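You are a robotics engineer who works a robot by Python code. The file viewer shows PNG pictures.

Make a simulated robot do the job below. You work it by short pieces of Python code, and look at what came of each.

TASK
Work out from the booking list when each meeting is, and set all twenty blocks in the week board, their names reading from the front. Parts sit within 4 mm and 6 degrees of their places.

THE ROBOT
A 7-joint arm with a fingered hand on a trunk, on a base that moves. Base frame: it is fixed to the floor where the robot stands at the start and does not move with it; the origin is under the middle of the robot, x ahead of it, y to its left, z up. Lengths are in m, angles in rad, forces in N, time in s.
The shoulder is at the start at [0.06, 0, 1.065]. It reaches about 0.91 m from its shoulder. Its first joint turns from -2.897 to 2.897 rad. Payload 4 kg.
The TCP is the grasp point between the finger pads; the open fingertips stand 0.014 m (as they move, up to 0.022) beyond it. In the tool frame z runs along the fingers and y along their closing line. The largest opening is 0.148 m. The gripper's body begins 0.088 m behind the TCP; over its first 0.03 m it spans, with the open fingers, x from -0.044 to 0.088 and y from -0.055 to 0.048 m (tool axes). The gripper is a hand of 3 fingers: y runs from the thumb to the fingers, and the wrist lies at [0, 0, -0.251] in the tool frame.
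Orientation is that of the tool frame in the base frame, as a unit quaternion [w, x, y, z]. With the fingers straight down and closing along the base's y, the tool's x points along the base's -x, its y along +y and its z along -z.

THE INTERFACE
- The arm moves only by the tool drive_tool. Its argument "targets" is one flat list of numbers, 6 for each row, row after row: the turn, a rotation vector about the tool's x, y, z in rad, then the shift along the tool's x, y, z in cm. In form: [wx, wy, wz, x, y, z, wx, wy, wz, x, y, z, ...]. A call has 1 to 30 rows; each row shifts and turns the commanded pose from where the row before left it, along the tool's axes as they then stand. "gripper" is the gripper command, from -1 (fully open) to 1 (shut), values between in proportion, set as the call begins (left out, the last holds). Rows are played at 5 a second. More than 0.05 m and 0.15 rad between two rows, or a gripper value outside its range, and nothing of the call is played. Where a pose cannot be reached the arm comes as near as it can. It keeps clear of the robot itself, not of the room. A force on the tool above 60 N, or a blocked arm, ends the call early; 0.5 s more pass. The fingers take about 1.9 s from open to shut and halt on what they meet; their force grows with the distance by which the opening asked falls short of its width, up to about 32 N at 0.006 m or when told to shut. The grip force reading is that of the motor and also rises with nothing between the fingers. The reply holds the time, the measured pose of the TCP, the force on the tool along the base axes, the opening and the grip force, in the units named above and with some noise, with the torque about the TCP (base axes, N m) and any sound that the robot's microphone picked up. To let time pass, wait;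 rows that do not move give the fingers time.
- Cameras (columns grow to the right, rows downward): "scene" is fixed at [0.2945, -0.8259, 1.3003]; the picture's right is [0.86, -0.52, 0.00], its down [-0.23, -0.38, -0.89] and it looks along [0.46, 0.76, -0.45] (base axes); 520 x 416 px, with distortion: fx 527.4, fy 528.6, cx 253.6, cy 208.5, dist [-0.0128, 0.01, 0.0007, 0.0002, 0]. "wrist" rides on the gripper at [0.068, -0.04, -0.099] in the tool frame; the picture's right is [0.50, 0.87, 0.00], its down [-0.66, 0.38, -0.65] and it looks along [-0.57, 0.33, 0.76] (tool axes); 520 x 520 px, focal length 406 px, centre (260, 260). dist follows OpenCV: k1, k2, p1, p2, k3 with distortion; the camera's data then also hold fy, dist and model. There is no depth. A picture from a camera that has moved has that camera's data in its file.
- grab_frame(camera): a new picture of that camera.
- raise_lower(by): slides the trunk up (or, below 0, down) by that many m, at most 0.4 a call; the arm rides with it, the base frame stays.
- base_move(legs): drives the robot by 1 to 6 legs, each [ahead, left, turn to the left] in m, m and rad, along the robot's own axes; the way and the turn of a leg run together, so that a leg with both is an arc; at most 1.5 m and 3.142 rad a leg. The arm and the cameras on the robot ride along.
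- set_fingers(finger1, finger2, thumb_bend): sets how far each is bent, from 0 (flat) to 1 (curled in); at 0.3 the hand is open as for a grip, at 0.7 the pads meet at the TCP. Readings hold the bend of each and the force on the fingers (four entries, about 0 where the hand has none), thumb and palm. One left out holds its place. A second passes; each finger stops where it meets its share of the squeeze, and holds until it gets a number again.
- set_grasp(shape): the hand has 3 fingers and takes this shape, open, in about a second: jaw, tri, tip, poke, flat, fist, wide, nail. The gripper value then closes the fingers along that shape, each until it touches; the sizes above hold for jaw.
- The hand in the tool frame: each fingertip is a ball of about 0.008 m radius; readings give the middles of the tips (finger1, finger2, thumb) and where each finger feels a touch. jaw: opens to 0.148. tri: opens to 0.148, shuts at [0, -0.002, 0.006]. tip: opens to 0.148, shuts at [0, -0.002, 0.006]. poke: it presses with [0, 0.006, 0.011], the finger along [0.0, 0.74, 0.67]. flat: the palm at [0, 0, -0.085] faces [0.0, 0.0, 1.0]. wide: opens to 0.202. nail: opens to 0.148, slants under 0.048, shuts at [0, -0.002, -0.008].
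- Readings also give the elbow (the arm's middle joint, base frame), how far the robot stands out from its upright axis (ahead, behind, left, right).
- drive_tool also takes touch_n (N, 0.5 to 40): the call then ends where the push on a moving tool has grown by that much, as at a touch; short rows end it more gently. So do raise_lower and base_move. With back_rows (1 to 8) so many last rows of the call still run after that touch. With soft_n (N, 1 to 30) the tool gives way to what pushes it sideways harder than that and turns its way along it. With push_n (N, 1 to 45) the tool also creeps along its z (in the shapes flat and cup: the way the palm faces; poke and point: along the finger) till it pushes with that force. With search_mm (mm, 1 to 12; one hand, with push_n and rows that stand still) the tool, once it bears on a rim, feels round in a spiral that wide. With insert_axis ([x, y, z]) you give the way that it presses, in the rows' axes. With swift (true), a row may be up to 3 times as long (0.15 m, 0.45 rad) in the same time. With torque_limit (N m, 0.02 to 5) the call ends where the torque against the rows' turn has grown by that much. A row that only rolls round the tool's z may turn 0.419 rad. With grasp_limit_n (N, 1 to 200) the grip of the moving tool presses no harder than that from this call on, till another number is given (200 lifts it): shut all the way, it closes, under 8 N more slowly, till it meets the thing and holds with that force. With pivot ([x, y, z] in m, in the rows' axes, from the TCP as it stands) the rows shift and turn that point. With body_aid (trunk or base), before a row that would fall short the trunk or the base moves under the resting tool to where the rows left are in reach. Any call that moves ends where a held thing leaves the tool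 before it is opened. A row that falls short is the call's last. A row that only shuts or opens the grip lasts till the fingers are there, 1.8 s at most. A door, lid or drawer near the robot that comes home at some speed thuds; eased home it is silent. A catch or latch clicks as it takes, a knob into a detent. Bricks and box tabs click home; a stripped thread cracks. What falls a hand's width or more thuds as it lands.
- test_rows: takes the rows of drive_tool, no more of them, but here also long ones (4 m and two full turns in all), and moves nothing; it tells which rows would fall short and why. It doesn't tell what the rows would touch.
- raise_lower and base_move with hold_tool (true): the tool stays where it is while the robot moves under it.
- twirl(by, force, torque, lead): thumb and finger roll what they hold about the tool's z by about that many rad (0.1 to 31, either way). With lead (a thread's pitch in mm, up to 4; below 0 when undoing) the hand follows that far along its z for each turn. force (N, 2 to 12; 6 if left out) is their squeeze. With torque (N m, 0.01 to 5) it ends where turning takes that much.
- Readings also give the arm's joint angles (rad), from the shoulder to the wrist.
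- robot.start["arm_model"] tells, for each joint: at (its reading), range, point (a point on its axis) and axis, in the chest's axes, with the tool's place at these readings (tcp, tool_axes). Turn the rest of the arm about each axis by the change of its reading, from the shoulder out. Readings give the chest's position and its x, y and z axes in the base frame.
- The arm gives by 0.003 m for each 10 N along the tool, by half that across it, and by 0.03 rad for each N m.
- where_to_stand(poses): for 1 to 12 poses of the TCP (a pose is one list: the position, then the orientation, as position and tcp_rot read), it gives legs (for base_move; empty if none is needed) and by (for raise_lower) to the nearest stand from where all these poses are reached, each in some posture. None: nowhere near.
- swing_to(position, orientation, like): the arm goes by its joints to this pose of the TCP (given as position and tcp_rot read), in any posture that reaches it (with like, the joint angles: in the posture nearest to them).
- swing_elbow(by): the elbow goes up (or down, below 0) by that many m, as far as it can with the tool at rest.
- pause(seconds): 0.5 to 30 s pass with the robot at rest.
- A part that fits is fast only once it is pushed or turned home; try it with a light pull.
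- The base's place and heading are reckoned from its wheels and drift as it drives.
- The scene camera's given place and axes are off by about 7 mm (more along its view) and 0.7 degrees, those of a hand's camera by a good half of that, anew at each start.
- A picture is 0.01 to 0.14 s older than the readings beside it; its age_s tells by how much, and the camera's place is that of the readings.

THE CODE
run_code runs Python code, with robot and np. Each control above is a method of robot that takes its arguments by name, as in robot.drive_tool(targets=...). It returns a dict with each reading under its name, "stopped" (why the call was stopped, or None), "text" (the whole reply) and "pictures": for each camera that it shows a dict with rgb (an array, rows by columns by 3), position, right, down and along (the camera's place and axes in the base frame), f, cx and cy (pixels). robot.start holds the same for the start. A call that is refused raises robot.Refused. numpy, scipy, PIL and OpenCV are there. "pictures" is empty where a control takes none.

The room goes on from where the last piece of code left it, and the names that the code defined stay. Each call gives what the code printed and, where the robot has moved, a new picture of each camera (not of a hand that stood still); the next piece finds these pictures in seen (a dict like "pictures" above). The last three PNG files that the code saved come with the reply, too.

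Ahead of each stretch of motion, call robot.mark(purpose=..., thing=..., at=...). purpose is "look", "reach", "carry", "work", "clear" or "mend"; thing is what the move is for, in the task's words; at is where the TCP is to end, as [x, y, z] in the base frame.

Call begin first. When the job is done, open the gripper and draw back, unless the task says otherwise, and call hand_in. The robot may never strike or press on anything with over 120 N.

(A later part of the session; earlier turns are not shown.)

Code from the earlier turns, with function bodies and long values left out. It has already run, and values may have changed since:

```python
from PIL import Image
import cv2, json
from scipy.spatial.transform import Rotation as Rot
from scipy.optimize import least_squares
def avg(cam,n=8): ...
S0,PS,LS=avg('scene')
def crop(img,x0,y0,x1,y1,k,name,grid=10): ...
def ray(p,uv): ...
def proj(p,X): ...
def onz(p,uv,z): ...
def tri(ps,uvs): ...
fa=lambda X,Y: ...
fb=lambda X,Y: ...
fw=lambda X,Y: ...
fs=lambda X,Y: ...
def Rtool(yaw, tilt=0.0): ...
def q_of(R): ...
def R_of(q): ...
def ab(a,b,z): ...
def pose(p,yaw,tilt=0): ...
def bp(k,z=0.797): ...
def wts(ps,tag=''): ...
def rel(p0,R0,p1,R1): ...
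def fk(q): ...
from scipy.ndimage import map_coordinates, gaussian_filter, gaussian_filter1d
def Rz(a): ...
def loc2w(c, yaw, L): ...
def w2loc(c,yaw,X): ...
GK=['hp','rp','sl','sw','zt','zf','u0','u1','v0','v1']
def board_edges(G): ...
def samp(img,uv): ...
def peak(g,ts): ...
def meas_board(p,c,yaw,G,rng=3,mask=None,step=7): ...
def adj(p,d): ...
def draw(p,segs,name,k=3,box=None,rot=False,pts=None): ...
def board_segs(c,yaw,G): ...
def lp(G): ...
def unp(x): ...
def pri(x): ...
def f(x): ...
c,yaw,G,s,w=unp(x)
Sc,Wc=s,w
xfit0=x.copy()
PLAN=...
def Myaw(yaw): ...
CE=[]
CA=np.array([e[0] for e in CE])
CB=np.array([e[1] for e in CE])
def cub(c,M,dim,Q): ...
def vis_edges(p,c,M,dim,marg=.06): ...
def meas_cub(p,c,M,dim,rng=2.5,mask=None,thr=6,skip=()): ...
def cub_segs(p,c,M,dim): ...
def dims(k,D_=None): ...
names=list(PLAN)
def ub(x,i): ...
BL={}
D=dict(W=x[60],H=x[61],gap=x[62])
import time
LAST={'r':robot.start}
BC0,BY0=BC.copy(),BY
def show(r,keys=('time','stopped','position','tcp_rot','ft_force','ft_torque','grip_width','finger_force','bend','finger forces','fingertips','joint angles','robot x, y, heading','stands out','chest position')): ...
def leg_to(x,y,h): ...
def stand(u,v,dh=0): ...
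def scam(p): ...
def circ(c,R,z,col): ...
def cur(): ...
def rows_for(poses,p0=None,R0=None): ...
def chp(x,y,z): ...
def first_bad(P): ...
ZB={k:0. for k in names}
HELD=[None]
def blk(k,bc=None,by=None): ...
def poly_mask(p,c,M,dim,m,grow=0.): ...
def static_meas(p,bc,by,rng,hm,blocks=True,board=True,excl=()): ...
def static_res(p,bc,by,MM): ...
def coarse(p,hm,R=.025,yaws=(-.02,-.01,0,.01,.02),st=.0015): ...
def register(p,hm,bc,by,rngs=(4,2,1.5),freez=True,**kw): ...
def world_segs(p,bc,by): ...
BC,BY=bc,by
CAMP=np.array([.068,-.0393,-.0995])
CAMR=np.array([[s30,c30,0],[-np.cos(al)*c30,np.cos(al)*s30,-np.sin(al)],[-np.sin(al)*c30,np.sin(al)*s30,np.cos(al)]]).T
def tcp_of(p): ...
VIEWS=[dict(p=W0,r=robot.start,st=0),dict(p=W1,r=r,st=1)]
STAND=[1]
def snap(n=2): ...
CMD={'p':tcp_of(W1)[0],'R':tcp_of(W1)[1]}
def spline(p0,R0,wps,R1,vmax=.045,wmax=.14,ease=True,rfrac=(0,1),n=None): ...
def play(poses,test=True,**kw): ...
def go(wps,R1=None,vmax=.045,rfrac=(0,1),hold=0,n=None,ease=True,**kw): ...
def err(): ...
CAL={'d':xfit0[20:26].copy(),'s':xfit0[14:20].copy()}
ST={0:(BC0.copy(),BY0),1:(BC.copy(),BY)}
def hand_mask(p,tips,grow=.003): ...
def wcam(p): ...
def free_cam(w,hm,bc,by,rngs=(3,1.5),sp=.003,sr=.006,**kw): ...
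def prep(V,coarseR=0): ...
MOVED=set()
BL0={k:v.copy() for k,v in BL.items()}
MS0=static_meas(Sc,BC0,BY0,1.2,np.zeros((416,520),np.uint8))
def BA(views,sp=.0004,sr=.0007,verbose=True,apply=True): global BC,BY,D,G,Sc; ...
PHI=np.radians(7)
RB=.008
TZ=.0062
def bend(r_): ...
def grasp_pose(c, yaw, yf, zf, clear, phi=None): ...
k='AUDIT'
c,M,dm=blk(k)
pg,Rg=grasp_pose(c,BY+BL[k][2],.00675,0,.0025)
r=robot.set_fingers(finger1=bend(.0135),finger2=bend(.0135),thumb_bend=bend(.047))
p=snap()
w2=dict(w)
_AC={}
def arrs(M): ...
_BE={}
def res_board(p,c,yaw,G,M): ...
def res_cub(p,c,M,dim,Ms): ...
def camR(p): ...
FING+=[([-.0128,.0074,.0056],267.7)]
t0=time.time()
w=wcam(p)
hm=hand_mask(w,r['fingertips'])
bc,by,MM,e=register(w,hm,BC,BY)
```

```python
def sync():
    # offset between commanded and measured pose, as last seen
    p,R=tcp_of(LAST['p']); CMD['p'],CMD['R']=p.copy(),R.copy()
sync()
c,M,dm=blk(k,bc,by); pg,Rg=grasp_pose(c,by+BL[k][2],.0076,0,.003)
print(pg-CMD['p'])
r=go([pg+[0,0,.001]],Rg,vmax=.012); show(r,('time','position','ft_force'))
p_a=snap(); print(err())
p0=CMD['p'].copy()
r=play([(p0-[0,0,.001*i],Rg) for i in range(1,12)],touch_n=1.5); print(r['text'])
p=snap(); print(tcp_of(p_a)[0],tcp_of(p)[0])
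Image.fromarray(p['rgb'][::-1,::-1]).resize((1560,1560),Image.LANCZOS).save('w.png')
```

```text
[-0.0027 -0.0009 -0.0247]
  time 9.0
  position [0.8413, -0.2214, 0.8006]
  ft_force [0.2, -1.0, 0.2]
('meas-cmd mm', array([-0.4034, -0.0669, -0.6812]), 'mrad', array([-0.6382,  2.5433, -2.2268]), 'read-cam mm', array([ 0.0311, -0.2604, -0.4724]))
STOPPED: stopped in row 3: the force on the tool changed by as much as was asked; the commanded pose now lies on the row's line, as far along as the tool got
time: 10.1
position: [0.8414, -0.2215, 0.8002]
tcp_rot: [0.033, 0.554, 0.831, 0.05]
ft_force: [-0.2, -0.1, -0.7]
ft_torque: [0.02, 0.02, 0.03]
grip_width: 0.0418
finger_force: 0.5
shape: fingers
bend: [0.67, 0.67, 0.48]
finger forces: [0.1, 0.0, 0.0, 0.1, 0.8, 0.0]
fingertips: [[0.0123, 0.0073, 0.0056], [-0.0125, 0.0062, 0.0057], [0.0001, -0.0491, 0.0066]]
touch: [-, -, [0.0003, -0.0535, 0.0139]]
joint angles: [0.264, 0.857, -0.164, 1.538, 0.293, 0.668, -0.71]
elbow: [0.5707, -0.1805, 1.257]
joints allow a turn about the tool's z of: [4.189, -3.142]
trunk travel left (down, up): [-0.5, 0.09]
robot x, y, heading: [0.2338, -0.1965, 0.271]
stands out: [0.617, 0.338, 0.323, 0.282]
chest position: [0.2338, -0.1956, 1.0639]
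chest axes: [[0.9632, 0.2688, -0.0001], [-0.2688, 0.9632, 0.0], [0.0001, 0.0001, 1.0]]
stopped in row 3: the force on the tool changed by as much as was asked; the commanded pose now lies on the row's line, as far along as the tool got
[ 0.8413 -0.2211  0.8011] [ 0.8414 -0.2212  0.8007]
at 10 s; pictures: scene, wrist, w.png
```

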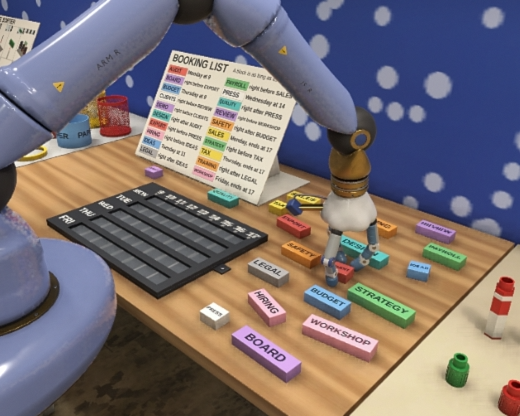

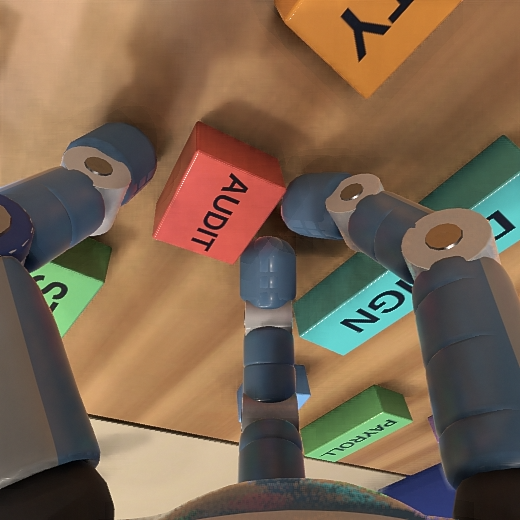

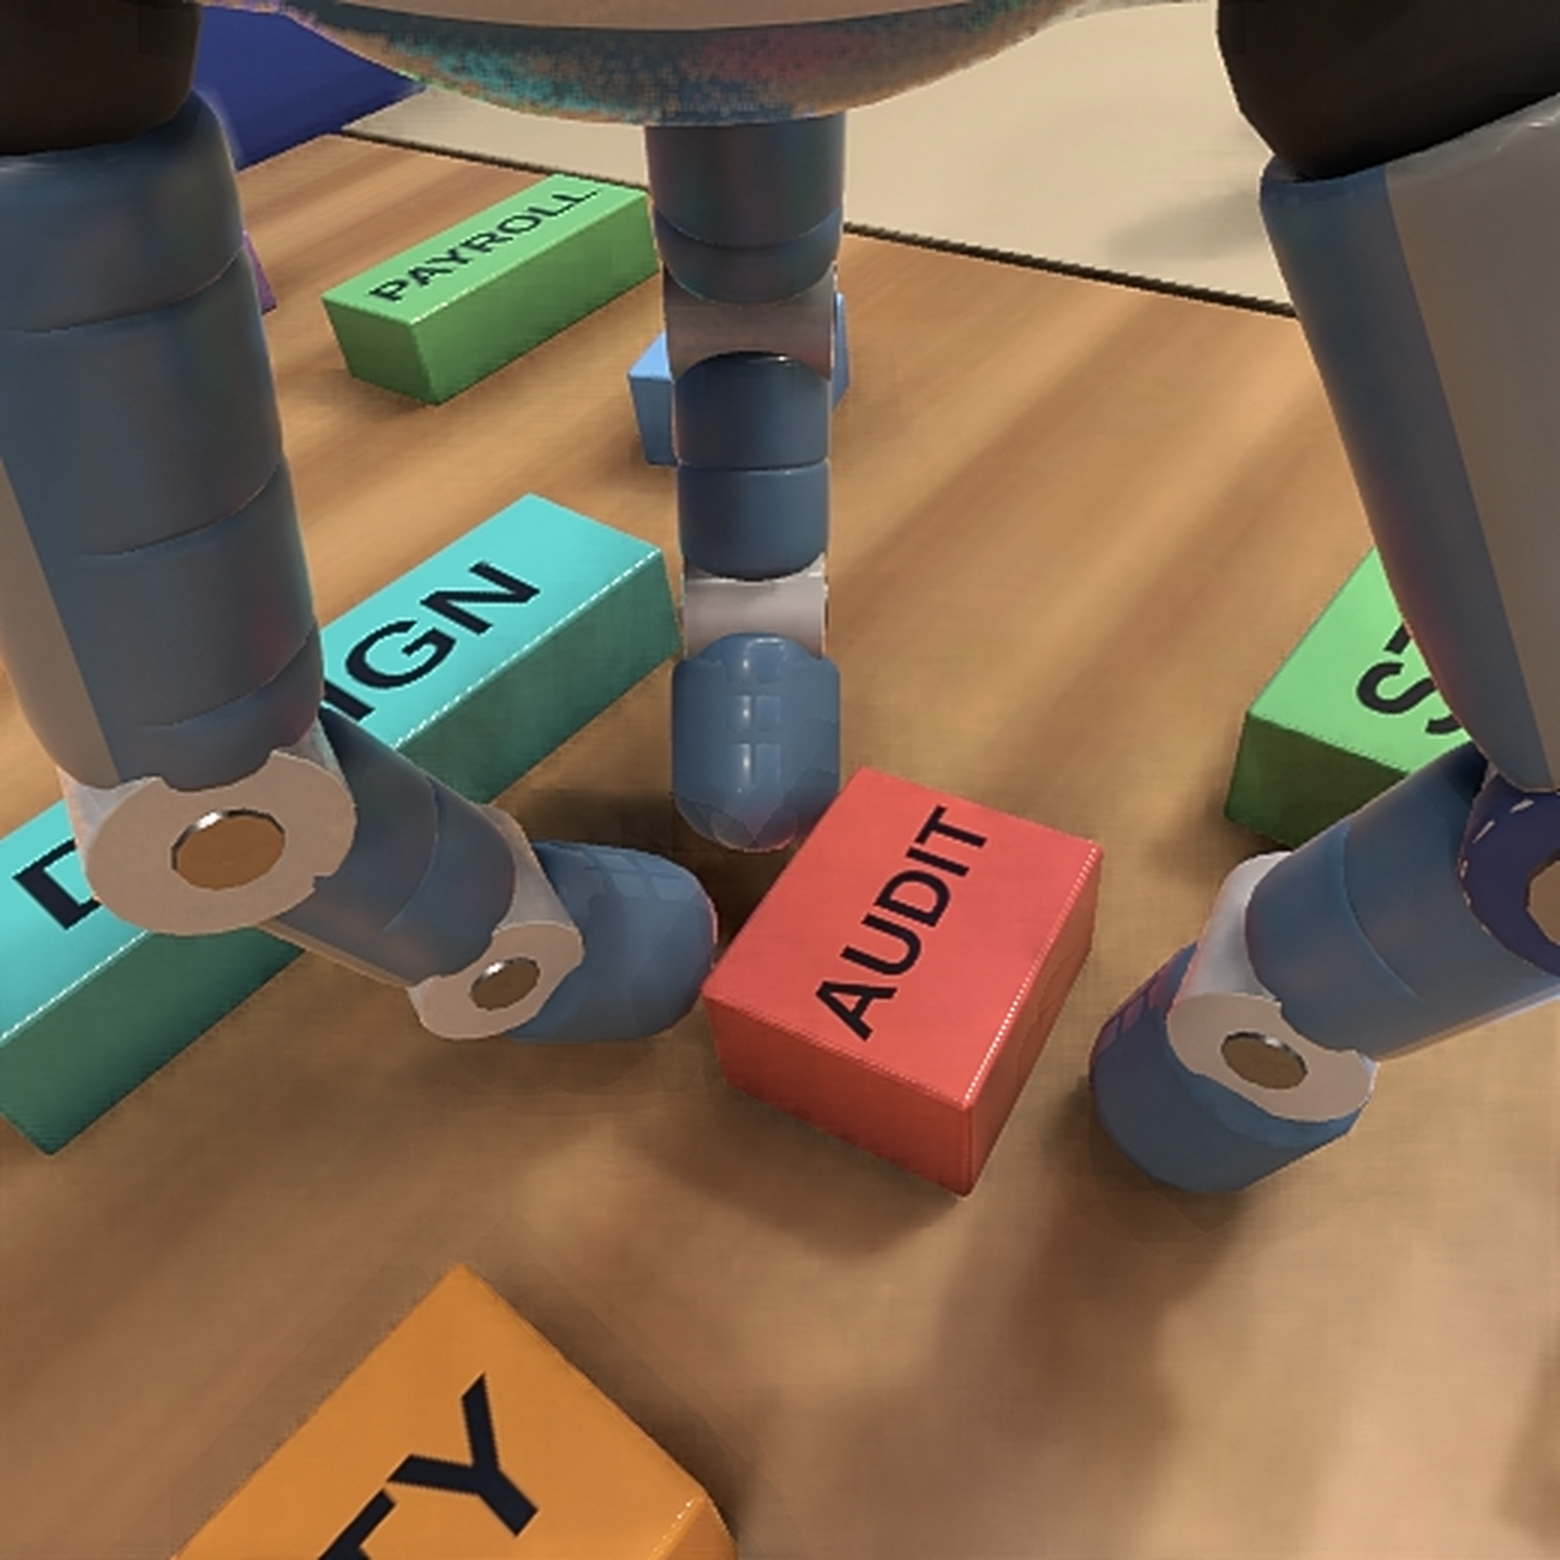

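```python
for V in VIEWS[-2:]: print(prep(V,.004))
pt,Rt=tcp_of(VIEWS[-1]['p']); ZT=(pt+Rt@[0.0003,-0.0535,0.0139])[2]; print(ZT)
import inspect
def BA(views,sp=.0004,sr=.0007,verbose=True,apply=True,it=6):
    global G,D,Sc,BC,BY
    sts=sorted({V['st'] for V in views}|{0}); nS=len(sts)
    x0=np.r_[CAL['d'],CAL['s'],[G[k] for k in GK],D['W'],D['H'],D['gap'],ST[STAND[0]][0][2],np.concatenate([[ST[s][0][0],ST[s][0][1],ST[s][1]] for s in sts]),np.concatenate([BL0[k] for k in names]),np.zeros(6*len(views))]
    oS=26;oB=oS+3*nS;oV=oB+60
    cache={}
    def one(j,x):
        G_=dict(zip(GK,x[12:22]));D_=dict(W=x[22],H=x[23],gap=x[24])
        if j<0: MM,moved,s,pv=MS0,set(),0,x[6:12]
        else: V=views[j]; MM,moved,s,pv=V['MM'],V['moved'],V['st'],np.r_[x[:6],x[oV+6*j:oV+6*j+6]]
        bc,by=stp(x,s); base=(j,pv.tobytes(),bc.tobytes(),by,x[12:25].tobytes()); p=None; out=[]
        for k,m in MM.items():
            if k in moved: continue
            b=None if k=='board' else x[oB+3*names.index(k):][:3]
            key=(base,k,None if b is None else b.tobytes())
            if key not in cache:
                if p is None: p=adj(S0,pv) if j<0 else adj(adj(V['p'],pv[:6]),pv[6:])
                cache[key]=res_board(p,bc,by,G_,m) if b is None else res_cub(p,loc2w(bc,by,[b[0],b[1],D_['H']])[0],Myaw(by+b[2]),[PLAN[k][2]*G_['hp']-D_['gap'],D_['W'],D_['H']],m)
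            out.append(cache[key])
        return np.concatenate(out) if out else np.zeros(0)
    def stp(x,s): j=oS+3*sts.index(s); return np.array([x[j],x[j+1],x[25]]),x[j+2]
    def f(x,parts=False):
        R=[one(j,x) for j in range(len(views))]+[one(-1,x)*.5]
        if parts: return R
        pr=[x[:3]/.004,x[3:6]/.006,x[6:9]/.005,x[9:12]/.008,(x[oV:].reshape(-1,6)/([sp]*3+[sr]*3)).ravel(),(x[oB:oV]-x0[oB:oV])/np.tile([.01,.01,.2],20),[(x[25]-ZT)/.0002]]
        Rm=CAMR@Rot.from_rotvec(x[3:6]).as_matrix(); Pm=CAMP+CAMR@x[:3]
        for X,u in FING:
            c=(np.array(X)-Pm)@Rm; pr.append([(406.2*c[0]/c[2]+260-u)/.6])
        return np.concatenate(R),np.concatenate(pr)
    x=x0.copy()
    for i in range(it):
        cache.clear(); e,pr=f(x); wt=.35/.25/np.sqrt(1+(e/(.3 if i>1 else 2))**2); r0=np.r_[e*wt,pr]; J=np.zeros((len(r0),len(x)))
        for j in range(len(x)):
            y=x.copy();y[j]+=1e-6;e2,p2_=f(y);J[:,j]=(np.r_[e2*wt,p2_]-r0)/1e-6
        Hh=J.T@J+np.eye(len(x))*1e2; x=x-np.linalg.solve(Hh,J.T@r0)
    sd=np.sqrt(np.diag(np.linalg.inv(Hh)))
    if verbose:
        print('cam',x[:6]*1e3,'+-',sd[:6]*1e3);print('cam shift in tool mm',CAMR@x[:3]*1e3);print({k:round(1e3*float(v),2) for k,v in zip(GK+['W','H','gap','z'],x[12:26])},sd[[12,25]]*1e3)
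        print('per view\n',np.round(x[oV:].reshape(-1,6)*1e3,2),[round(float(np.median(abs(e))),3) for e in f(x,True) if len(e)]); print(x[oS:oB].reshape(-1,3))
    if apply:
        CAL['d']=x[:6].copy();CAL['s']=x[6:12].copy();Sc=adj(S0,x[6:12]);G=dict(zip(GK,x[12:22]));D=dict(W=x[22],H=x[23],gap=x[24])
        for s in sts: ST[s]=stp(x,s)
        for i,k in enumerate(names):
            BL0[k]=x[oB+3*i:oB+3*i+3].copy()
            if k not in MOVED: BL[k]=BL0[k].copy()
        BC,BY=ST[STAND[0]]
    return x
t0=time.time(); x=BA(VIEWS,sp=.0006,sr=.001); print(time.time()-t0)
w=wcam(p); hm=hand_mask(w,r['fingertips']); bc,by,MM,e=register(w,hm,BC,BY); print(bc-BC,by-BY,len(e),np.median(abs(e)),blk(k,bc,by)[0]-blk(k)[0])
c,M,dm=blk(k,bc,by); pt,Rt=tcp_of(p)
print('tips in block frame mm',[1e3*(pt+Rt@t-c)@M for t in np.array(r['fingertips'])],dm)
```

```text
(493, np.float64(0.19448290973795995))
(510, np.float64(0.19966631060165252))
0.780546334197552
cam [-3.1944  1.9182 -6.7717 -0.1704  3.4501  1.5896] +- [0.263  0.5187 0.5911 0.6244 1.6304 1.722 ]
cam shift in tool mm [ 0.9822 -4.2557 -6.3768]
{'hp': 36.03, 'rp': 46.09, 'sl': 144.21, 'sw': 15.55, 'zt': 13.89, 'zf': 7.69, 'u0': -207.42, 'u1': 163.43, 'v0': -121.18, 'v1': 149.21, 'W': 29.67, 'H': 18.19, 'gap': 0.97, 'z': 780.54} [0.0664 0.1995]
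per view
 [[-0.15  0.32 -0.38  0.6   0.42  0.14]
 [ 0.03 -0.11  0.04 -0.44  1.2  -0.17]
 [-0.01  0.27 -0.15 -0.62 -0.21  0.01]
 [-0.5  -0.3   0.49 -0.78 -1.03  0.18]
 [ 0.3  -0.06 -0.06  0.62  0.02  0.06]
 [ 0.21 -0.08 -0.08  0.61 -0.03 -0.06]] [0.077, 0.087, 0.086, 0.147, 0.148, 0.176, 0.038]
[[0.6001 0.056  0.27  ]
 [0.5959 0.0605 0.2722]]
1.8584907054901123
[-0.     -0.0003  0.0001] 8.90654565470772e-05 493 0.18982170857816022 [-0.     -0.0003  0.0001]
tips in block frame mm [array([-12.4296,  26.4899,  -2.8161]), array([12.3662, 25.3149, -3.0348]), array([ -0.4395, -29.4399, -10.4902])] [np.float64(0.03506472857261016), np.float64(0.02967022986715487), np.float64(0.018186959284688744)]
at 10 s; pictures: none, as the robot has not moved
```

```python
sync()
r=go([CMD['p']+[0,0,.0035]-.0012*M[:,1]],grasp_limit_n=12); show(r,('time','position','ft_force','fingertips'))
r=robot.set_fingers(thumb_bend=bend(.032)); LAST['r']=r; print(r['text'])
MOVED.add(k); p=snap(); print(err())
def fit_block(w,c,M,dm,hm,rngs=(6,3,1.5),free=(1,1,1,1,1,1),sp=.004,sr=.08):
    x=np.zeros(6); fr=np.array(free)>0; sg=np.where(fr,[sp]*3+[sr]*3,1e-6)
    ub_=lambda x:(c+M@x[:3],M@Rot.from_rotvec(x[3:]).as_matrix())
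    for rng in rngs:
        mm=meas_cub(w,*ub_(x),dm,rng=rng,mask=hm)
        x=least_squares(lambda x:np.r_[res_cub(w,*ub_(x),dm,mm)/max(.4,rng/4),x/sg],x,x_scale=.003,loss='cauchy').x
    e=res_cub(w,*ub_(x),dm,mm); return *ub_(x),x,mm,e
w=wcam(p); hm=hand_mask(w,r['fingertips'],.001)
c2,M2,x,mm,e=fit_block(w,c,M,dm,hm,(9,5,2,1.5)); print(x*1e3,len(e),np.median(abs(e)))
pt,Rt=tcp_of(p); print('tips in block frame mm',[1e3*(pt+Rt@t-c2)@M2 for t in np.array(r['fingertips'])])
draw(w,cub_segs(w,c2,M2,dm),'a.png',5,(60,70,380,360),rot=True,pts=[m[2] for m in mm])
```

```text
time 10.7
  position [0.8421, -0.2236, 0.8029]
  ft_force [0.9, -0.2, -0.2]
  fingertips [[0.0123, 0.0073, 0.0056], [-0.0125, 0.0062, 0.0057], [0.0001, -0.0491, 0.0066]]
time: 12.0
position: [0.8416, -0.2221, 0.8039]
tcp_rot: [0.033, 0.554, 0.831, 0.05]
ft_force: [-0.1, 0.0, 1.2]
mean force: [-0.1, 0.07, 0.45]
ft_torque: [0.01, 0.02, 0.02]
grip_width: 0.0286
finger_force: 6.8
shape: fingers
bend: [0.66, 0.66, 0.57]
finger forces: [3.4, 3.4, 0.0, 0.0, 7.1, 0.0]
fingertips: [[0.0123, 0.0093, 0.0063], [-0.0118, 0.0084, 0.0076], [0.0004, -0.0333, 0.0062]]
touch: [[0.0118, 0.0029, 0.0066], [-0.0119, 0.0036, 0.0061], [0.0003, -0.0275, 0.0067]]
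joint angles: [0.265, 0.848, -0.166, 1.541, 0.291, 0.674, -0.712]
elbow: [0.5695, -0.1832, 1.2635]
trunk travel left (down, up): [-0.5, 0.09]
robot x, y, heading: [0.2337, -0.1965, 0.271]
stands out: [0.617, 0.338, 0.323, 0.282]
chest position: [0.2337, -0.1956, 1.0639]
chest axes: [[0.9632, 0.2687, 0.0], [-0.2687, 0.9632, 0.0], [0.0, 0.0, 1.0]]
('meas-cmd mm', array([-0.192 , -0.1895,  0.2202]), 'mrad', array([ 2.5029, -0.3865,  1.5093]), 'read-cam mm', array([ 1.4678, -0.201 , -0.5114]))
[-0.237  -2.9913  0.3079 -0.2469  9.9949  9.1499] 75 0.09763639961277912
tips in block frame mm [array([-11.8356,  30.1975,   0.0658]), array([12.2651, 29.184 , -1.1335]), array([ -0.38  , -12.2398,  -4.8559])]
at 12 s; pictures: scene, wrist, a.png
```

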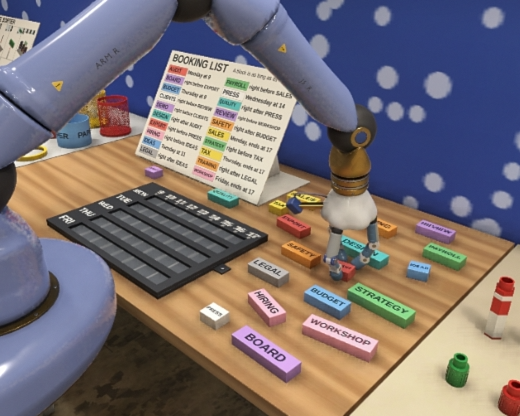

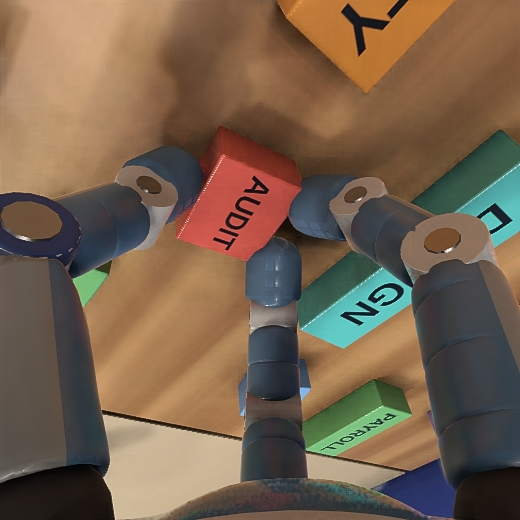

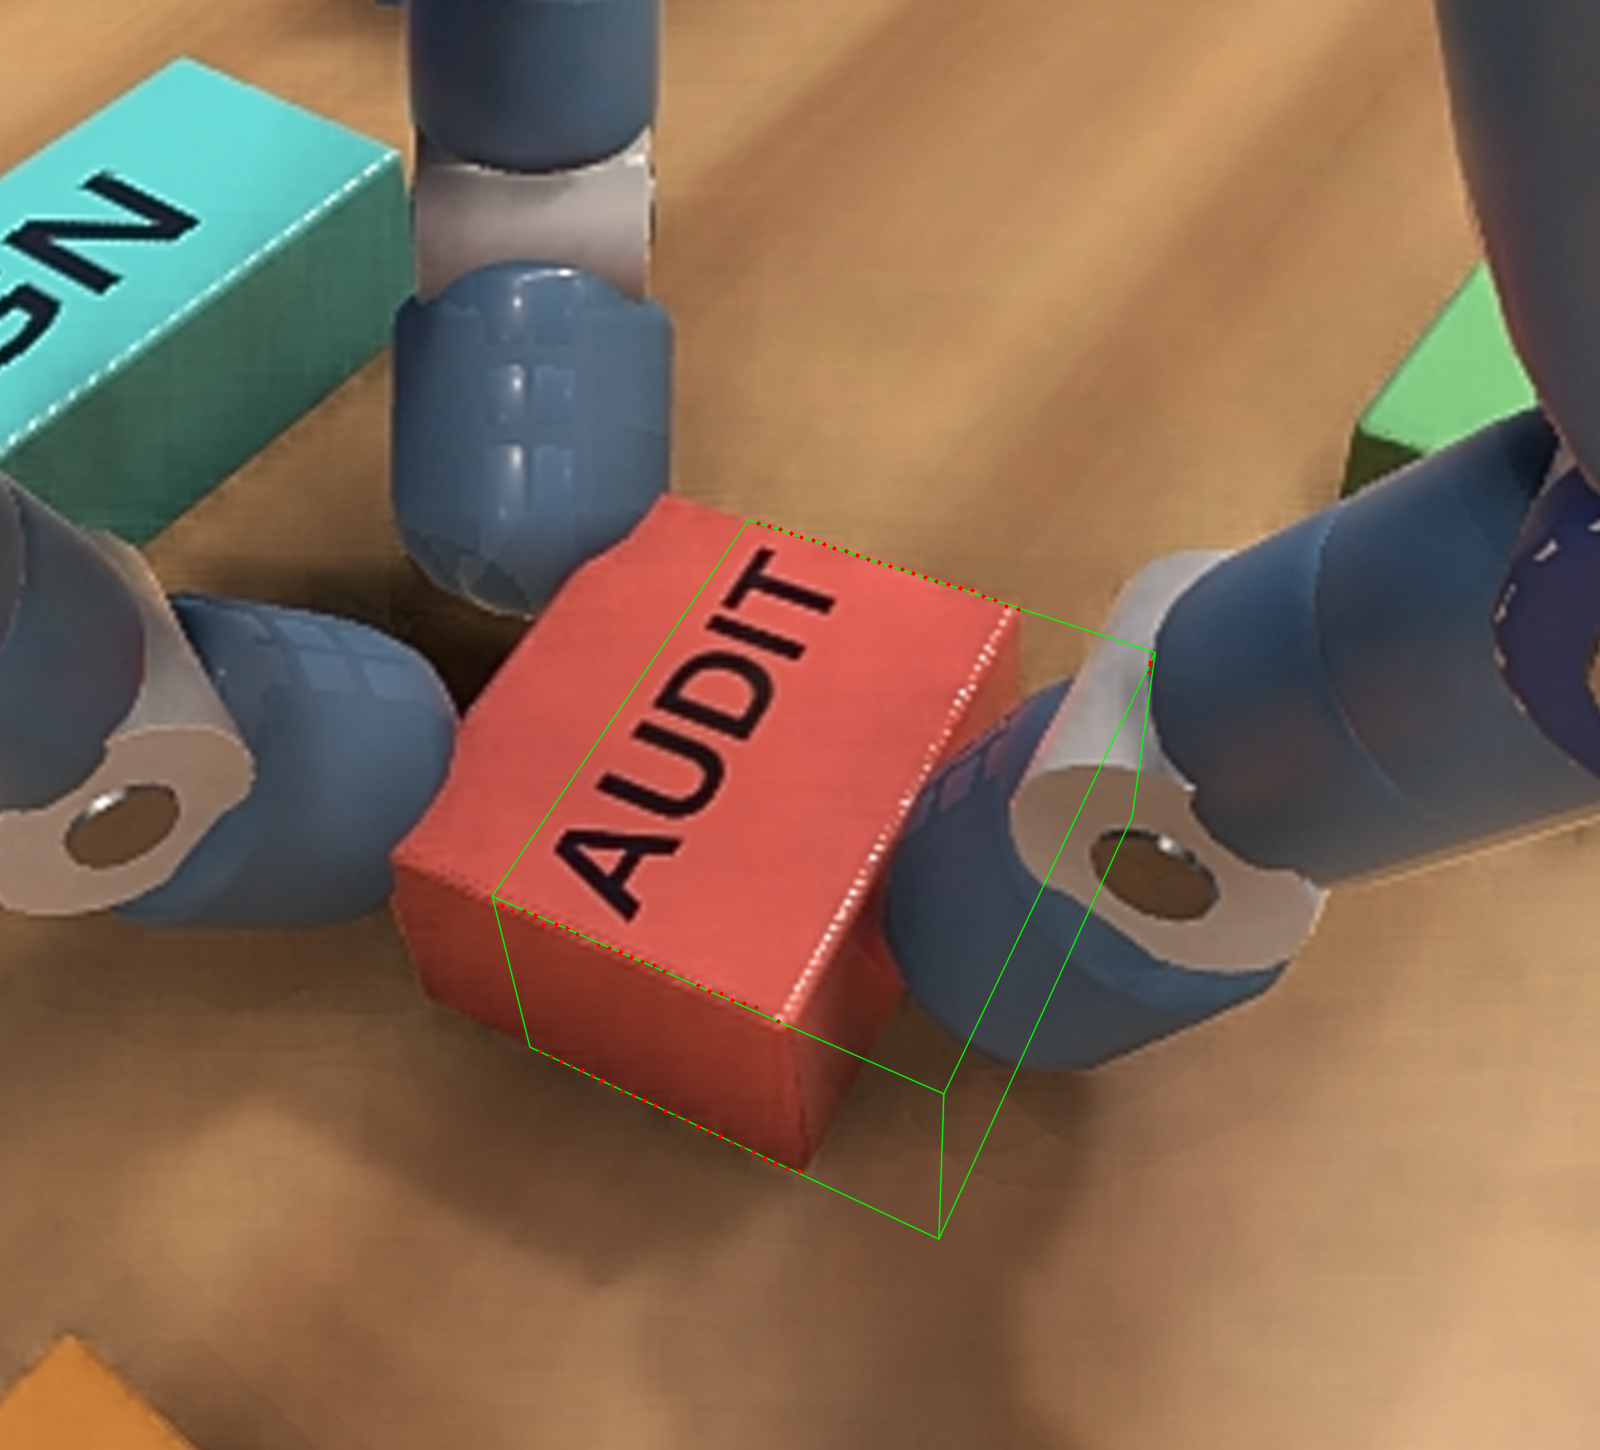

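```python
def coarse_block(w,c,M,dm,hm,Ru=.008,Rv=.004,yaws=np.radians([-4,-2,0,2,4]),st=.0007):
    img=gaussian_filter(w['rgb'].astype(float),(1.3,1.3,0)); gy,gx=np.gradient(img,axis=(0,1)); gx[hm>0]=0;gy[hm>0]=0
    Q=[];T=[]
    for i in vis_edges(w,c,M,dm):
        n=max(4,int(np.abs((CB[i]-CA[i])*dm/2).sum()/.002)); Q+=list(CA[i]+np.outer((np.arange(n)+.5)/n,CB[i]-CA[i])); T+=[(CB[i]-CA[i])/2]*n
    Q=np.array(Q);T=np.array(T);best=(-1,)
    for dy in yaws:
        M1=M@Rz(dy); X=cub(c,M1,dm,Q); Dd=proj(w,X+1e-3*T@M1.T)-proj(w,X); Dd/=np.linalg.norm(Dd,axis=1,keepdims=True)
        for du in np.arange(-Ru,Ru+1e-9,st):
            for dv in np.arange(-Rv,Rv+1e-9,st):
                U=np.round(proj(w,X+M@[du,dv,0])).astype(int);ok=(U>=0).all(1)&(U<520).all(1);u,v=U[ok].T
                sc=np.sqrt(np.linalg.norm(-gx[v,u]*Dd[ok,1:2]+gy[v,u]*Dd[ok,0:1],axis=1)).sum()
                if sc>best[0]: best=(sc,c+M@[du,dv,0],M1)
    return best[1:]
def in_hand(p,r,k,c,M,first=True,name=None):
    w=wcam(p); hm=hand_mask(w,r['fingertips'],.0005); pt,Rt=tcp_of(p); dm=dims(k)
    if first:
        T=np.array([(pt+Rt@t-c)@M for t in np.array(r['fingertips'])]); c=c+M[:,1]*((T[0,1]+T[1,1])/4+T[2,1]/2)
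        c,M=coarse_block(w,c,M,dm,hm,Ru=.006,Rv=.0025)
    c2,M2,x,mm,e=fit_block(w,c,M,dm,hm,(5,3,2,1.5),sp=.002,sr=.04)
    T=np.array([1e3*(pt+Rt@t-c2)@M2 for t in np.array(r['fingertips'])])
    print(k,'fit n',len(e),'med %.2f'%np.median(abs(e)),'tips',T.round(1).tolist(),'tilt deg',np.degrees([M2[2,0],M2[2,1]]).round(2),'bottom z-ZT %.1f'%(1e3*(c2[2]-D['H']-BC[2])))
    if name: draw(w,cub_segs(w,c2,M2,dm),name,4,(60,20,440,420),rot=True,pts=[m[2] for m in mm])
    return Rt.T@(c2-pt),Rt.T@M2
GR=in_hand(p,r,k,c,M,name='a.png')
```

```text
AUDIT fit n 136 med 0.16 tips [[-12.2, 20.6, 1.0], [11.9, 19.9, -0.3], [-0.2, -21.5, -5.4]] tilt deg [-0.33 -1.88] bottom z-ZT 0.2
at 12 s; pictures: a.png
```

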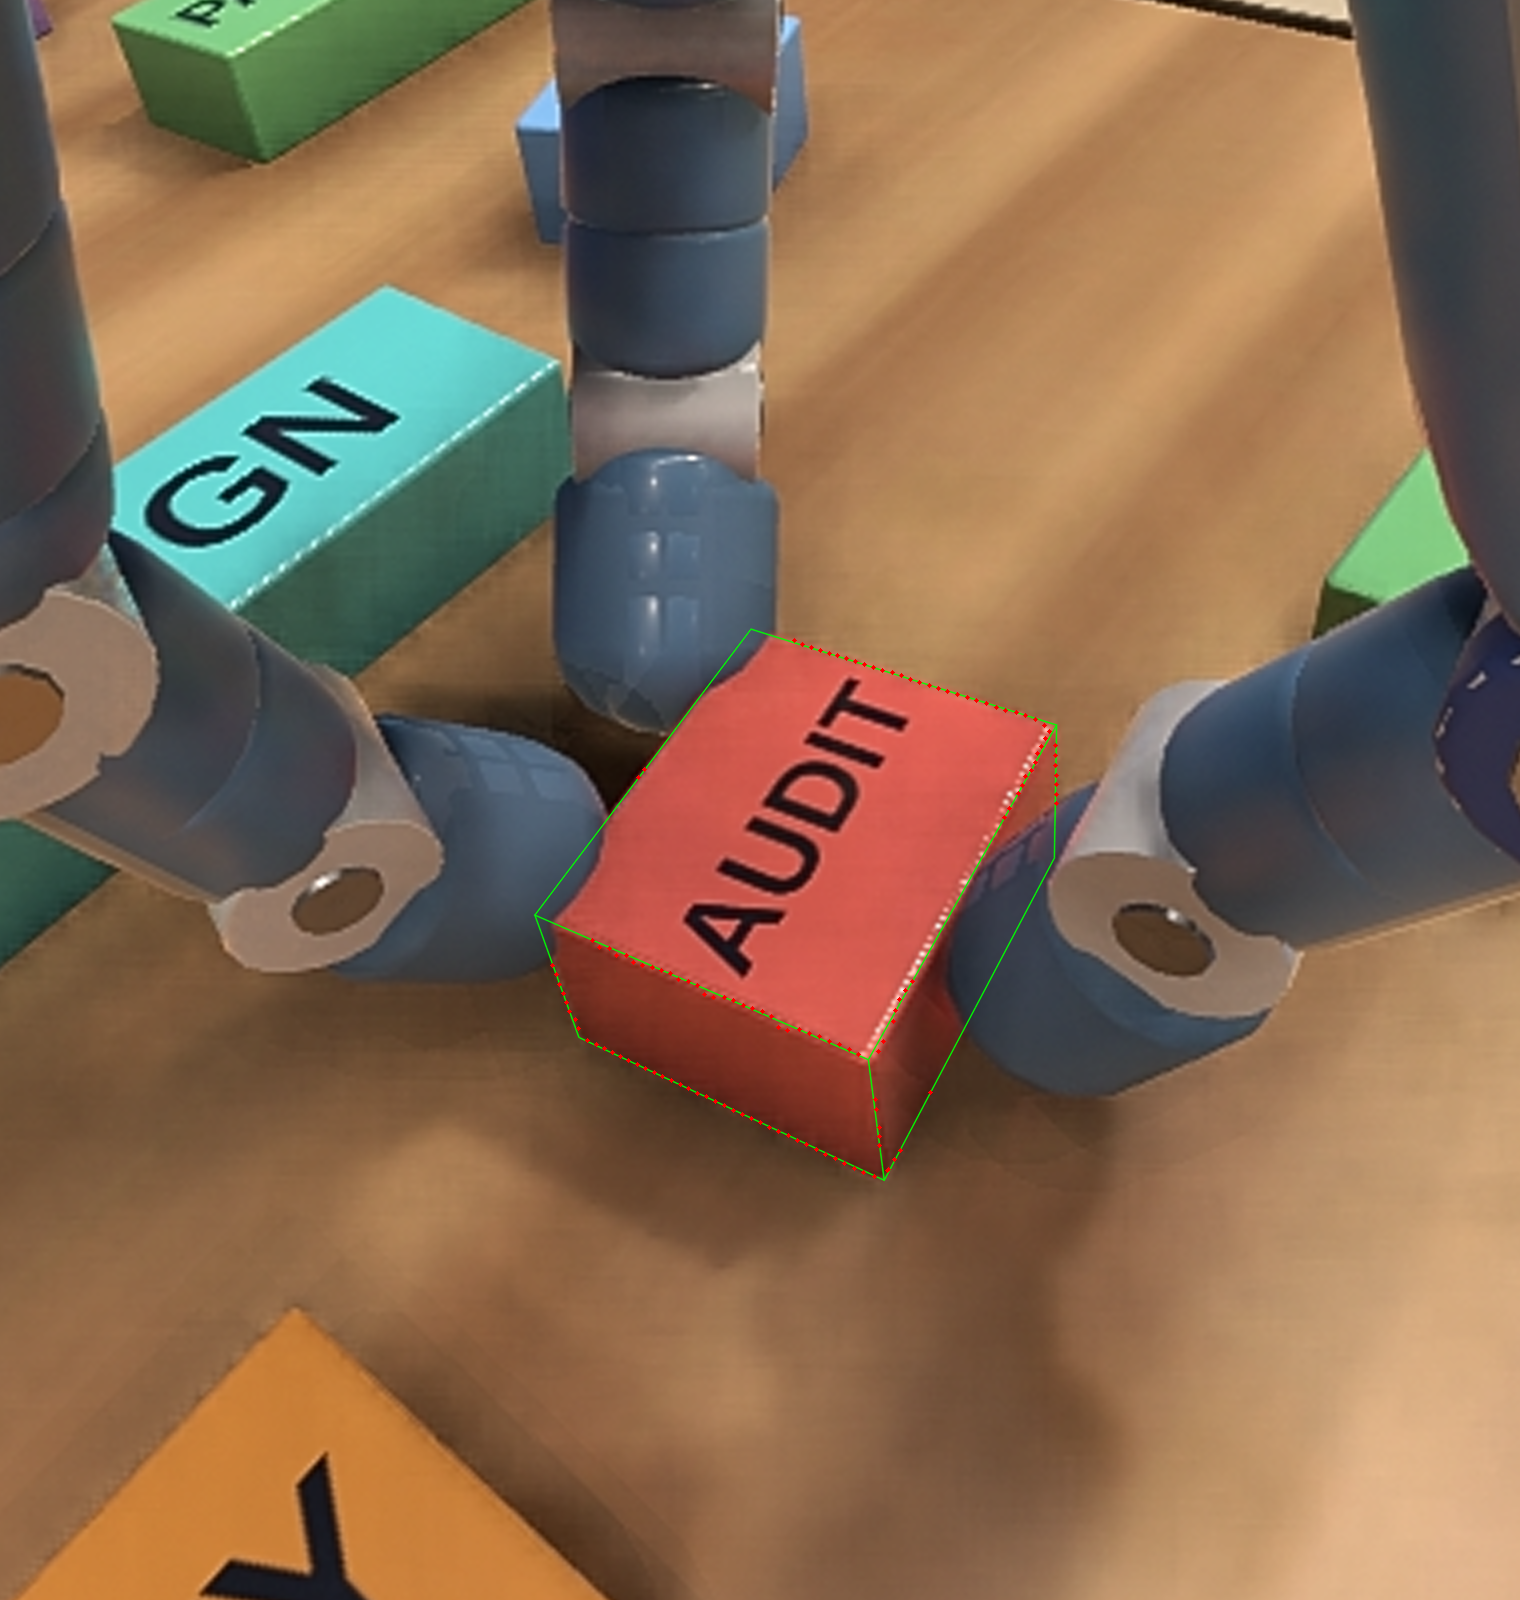

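```python
RHO=[.0008]
CF1=np.zeros((12,3));CF2=np.zeros((12,3))
for i,(a,b,f1,f2) in enumerate(CE): CF1[i,f1[0]]=f1[1];CF2[i,f2[0]]=f2[1]
def edge_pts(p,c,M,dim,ei,t):
    X=cub(c,M,dim,CA[ei]*(1-t)+CB[ei]*t); V=(p['position']-X)@M
    a=(V*CF1[ei]).sum(1);b=(V*CF2[ei]).sum(1);nr=np.hypot(a,b)
    n1=np.where((a>0)&(b>0),.7071,abs(b)/nr);n2=np.where((a>0)&(b>0),.7071,abs(a)/nr)
    return X+RHO[0]*((n1-1)[:,None]*CF1[ei]+(n2-1)[:,None]*CF2[ei])@M.T,(a>0)&(b>0)
def res_cub(p,c,M,dim,Ms):
    if not Ms: return np.zeros(0)
    ei,t,uv,nn=arrs(Ms); X,inner=edge_pts(p,c,M,dim,ei,t)
    return ((proj(p,X)-uv)*nn).sum(1)*np.where(inner,.5,1)
for rho in (0,.0005,.001,.0015):
    RHO[0]=rho; x=BA(VIEWS[:6],sp=.0006,sr=.001,verbose=False,apply=False)
    tot=[]
    G_=dict(zip(GK,x[12:22]));D_=dict(W=x[22],H=x[23],gap=x[24])
    for j in (2,3,4,5):
        V=VIEWS[j];q=adj(adj(V['p'],x[:6]),x[92+6*j:98+6*j])
        for kk,m in V['MM'].items():
            b=x[32+3*names.index(kk):][:3]; tot.append(res_cub(q,loc2w([x[29],x[30],x[25]],x[31],[b[0],b[1],D_['H']])[0],Myaw(x[31]+b[2]),[PLAN[kk][2]*G_['hp']-D_['gap'],D_['W'],D_['H']],m))
    e=np.concatenate(tot); print(rho,x[[12,13,15,22,23,24]]*1e3,np.log1p((e/.25)**2).mean())
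```

```text
0 [36.0257 46.0902 15.5453 29.6195 18.2683  0.99  ] 0.3518568758946486
0.0005 [36.0051 46.0881 15.5436 29.8574 18.5573  0.7324] 0.3267314264431517
0.001 [35.9823 46.0864 15.5421 30.1009 18.8404  0.4661] 0.3285431029965451
0.0015 [35.9606 46.0881 15.5418 30.3566 19.1171  0.192 ] 0.3644278011834965
at 12 s; pictures: none, as the robot has not moved
```

```python
RHO[0]=.0006; x=BA(VIEWS[:6],sp=.0006,sr=.001)
GR=in_hand(p,r,k,c,M); HELD[0]=k
def slot_uv(k):
    row,h0,n=PLAN[k]; return np.array([(h0-13+n/2)*G['hp'],(2-row)*G['rp']])
def tool_for(uv,hb,GR,bc=None,by=None):
    # tool pose that puts the held block level at board-local uv, its bottom hb over the board's top
    bc=BC if bc is None else bc; by=BY if by is None else by
    c=loc2w(bc,by,[uv[0],uv[1],G['zt']+hb+D['H']])[0]; R=Myaw(by)@GR[1].T
    return c-R@GR[0],R
uv=slot_uv(k)+[.001,0]
ph,Rh=tool_for(uv,.004,GR)
robot.mark(purpose='carry',thing='AUDIT block',at=tool_for(slot_uv(k),-.004,GR)[0].tolist())
sync(); p0=CMD['p']; zc=ph[2]+.04
r=go([[p0[0],p0[1],zc],[ph[0],ph[1],zc],ph],Rh,rfrac=(.08,.9)); show(r,('time','ft_force','finger forces','fingertips','joint angles'))
p=snap(); print(err())
def look_place(p,r,k,GR,name='a.png',coarseR=0):
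    pt,Rt=tcp_of(p); w=wcam(p)
    GR2=in_hand(p,r,k,pt+Rt@GR[0],Rt@GR[1],first=False); c,M=pt+Rt@GR2[0],Rt@GR2[1]
    hm=hand_mask(w,r['fingertips'],.002); poly_mask(w,c,M,dims(k),hm,grow=5)
    bc,by=BC,BY
    if coarseR: bc,by=coarse(w,hm,R=coarseR,yaws=(-.015,0,.015) if coarseR>.008 else (0,),st=.001 if coarseR<.008 else .0015)
    bc,by,MM,e=register(w,hm,bc,by,rngs=(5,2.5,1.5),blocks=False)
    l=w2loc(bc,by,c-M[:,2]*D['H'])[0]; Ml=Myaw(by).T@M
    print('board shift mm',(1e3*(bc-BC)).round(2),'mrad %.1f'%(1e3*(by-BY)),'n',len(e),'med %.2f'%np.median(abs(e)))
    print('block bottom vs slot mm du,dv,h',(1e3*(l-[*slot_uv(k),G['zt']])).round(2),'yaw deg %.2f'%np.degrees(np.arctan2(Ml[1,0],Ml[0,0])))
    if name: draw(w,world_segs(w,bc,by)+cub_segs(w,c,M,dims(k)),name,3,rot=True,pts=[m[2] for m in MM['board']])
    return GR2,bc,by
GR,bc,by=look_place(p,r,k,GR,coarseR=.005)
```

```text
cam [-3.1766  2.2201 -6.8411  0.2375  3.2844  1.4034] +- [0.2654 0.5255 0.596  0.654  1.651  1.7349]
cam shift in tool mm [ 0.8327 -4.1488 -6.6268]
{'hp': 36.0, 'rp': 46.09, 'sl': 144.12, 'sw': 15.54, 'zt': 13.92, 'zf': 7.74, 'u0': -207.34, 'u1': 163.41, 'v0': -121.16, 'v1': 149.19, 'W': 29.91, 'H': 18.61, 'gap': 0.68, 'z': 780.54} [0.067  0.1995]
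per view
 [[-0.15  0.22 -0.27  0.34  0.33  0.06]
 [ 0.04 -0.13  0.06 -0.42  0.99 -0.04]
 [ 0.01  0.31 -0.3  -0.43 -0.13  0.08]
 [-0.54 -0.25  0.48 -0.69 -0.76  0.21]
 [ 0.31 -0.04 -0.05  0.63  0.01 -0.02]
 [ 0.23 -0.06 -0.06  0.59 -0.07 -0.17]] [0.073, 0.083, 0.071, 0.105, 0.105, 0.107, 0.038]
[[0.6003 0.0559 0.2703]
 [0.5961 0.0604 0.2722]]
AUDIT fit n 140 med 0.13 tips [[-12.2, 20.6, 0.4], [11.9, 19.9, -1.0], [-0.3, -21.5, -5.6]] tilt deg [-0.03 -1.44] bottom z-ZT 0.2
  time 15.5
  ft_force [-0.1, -0.3, -1.1]
  finger forces [3.2, 3.3, 0.0, 0.0, 6.5, 0.0]
  fingertips [[0.0123, 0.0067, 0.007], [-0.0116, 0.006, 0.0064], [-0.0001, -0.0352, 0.0057]]
  joint angles [-0.782, 0.787, -0.295, 1.639, 0.222, 0.621, 0.403]
('meas-cmd mm', array([ 1.2415,  1.503 , -1.7529]), 'mrad', array([ 1.462 , -3.5496,  6.6629]), 'read-cam mm', array([-0.7147, -2.1173, -0.6384]))
AUDIT fit n 108 med 0.13 tips [[-11.4, 20.6, -2.2], [12.5, 19.3, -1.9], [-0.2, -21.5, -4.5]] tilt deg [0.69 3.74] bottom z-ZT 16.5
board shift mm [1.17 0.32 1.2 ] mrad 0.1 n 133 med 0.08
block bottom vs slot mm du,dv,h [-0.14 -0.65  1.46] yaw deg 1.92
at 15 s; pictures: scene, wrist, a.png
```

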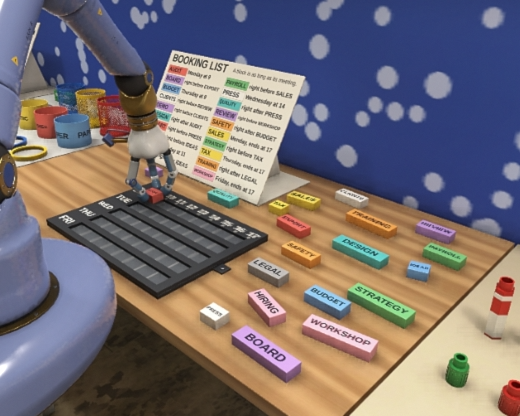

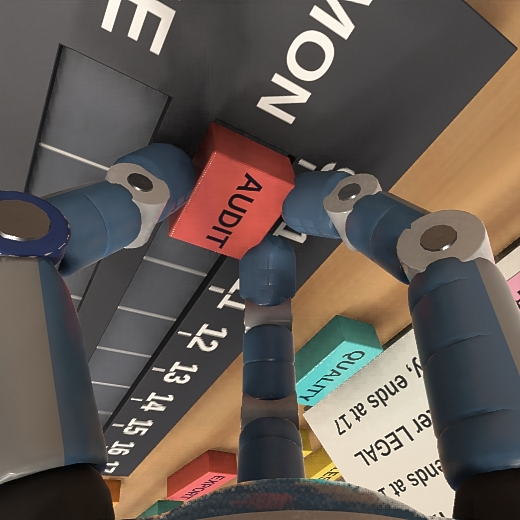

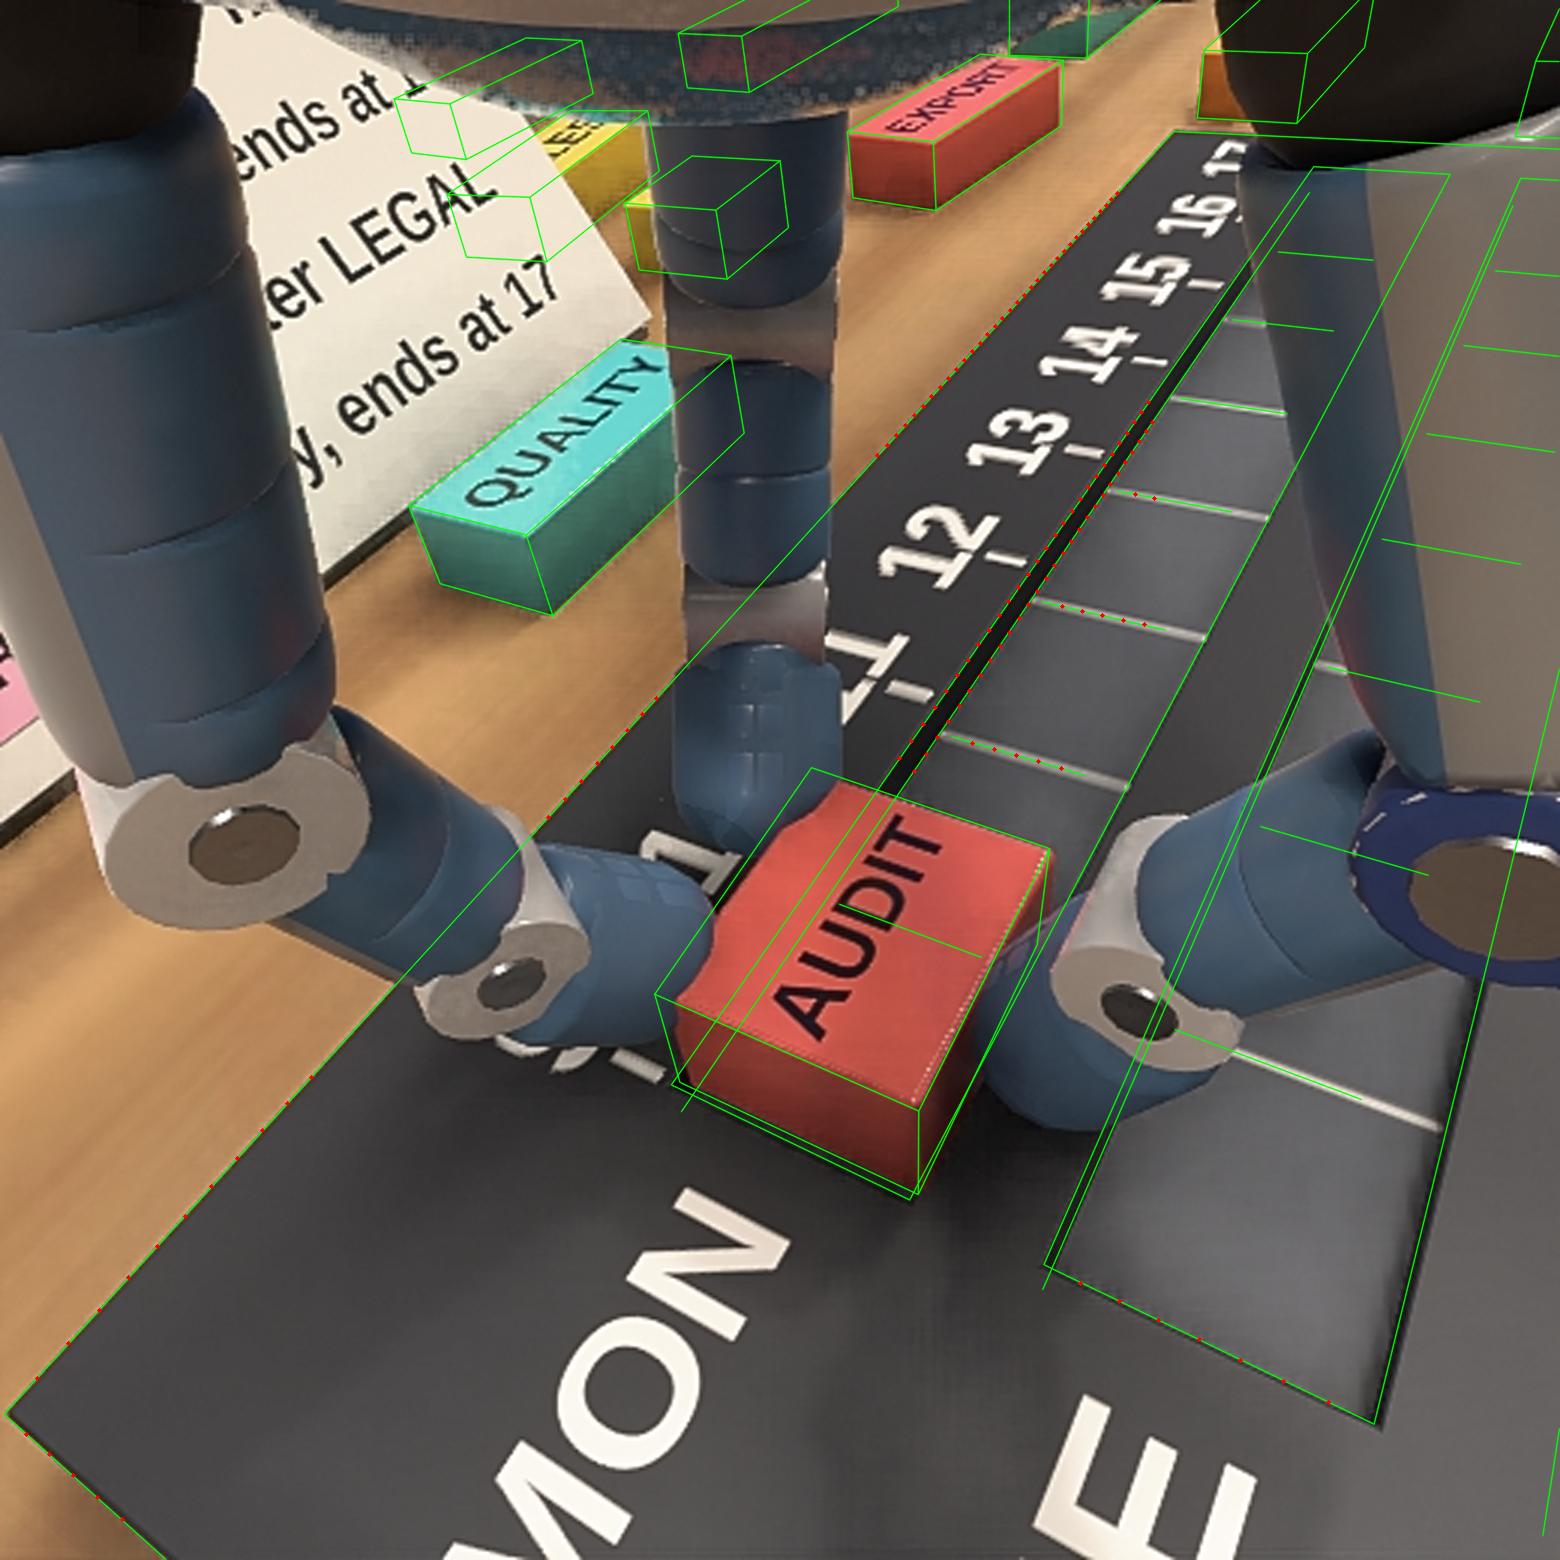

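```python
pt,Rt=tcp_of(p); w=wcam(p)
GR_=in_hand(p,r,k,pt+Rt@GR[0],Rt@GR[1],first=False,name='b.png')
hm=hand_mask(w,r['fingertips'],.0005)
w2=dict(w);w2['rgb']=(w['rgb']*(1-.3*hm[...,None])+np.array([0,60,0])*hm[...,None]).astype(np.uint8)
crop(w2['rgb'],60,80,420,380,4,'c.png')
print(VIEWS[-1]['r']['fingertips'],VIEWS[-2]['r']['fingertips'])
crop(np.clip(VIEWS[-1]['p']['rgb'].astype(int)//2+VIEWS[-2]['p']['rgb']//2,0,255).astype(np.uint8),60,80,420,380,4,'a.png')
```

```text
AUDIT fit n 132 med 0.11 tips [[-12.0, 20.9, -1.0], [11.9, 20.0, -0.8], [0.3, -20.9, -5.3]] tilt deg [0.72 1.09] bottom z-ZT 16.3
[[0.0123, 0.0067, 0.007], [-0.0116, 0.006, 0.0064], [-0.0001, -0.0352, 0.0057]] [[0.0123, 0.0093, 0.0063], [-0.0118, 0.0084, 0.0076], [0.0004, -0.0333, 0.0062]]
at 15 s; pictures: b.png, c.png, a.png
```

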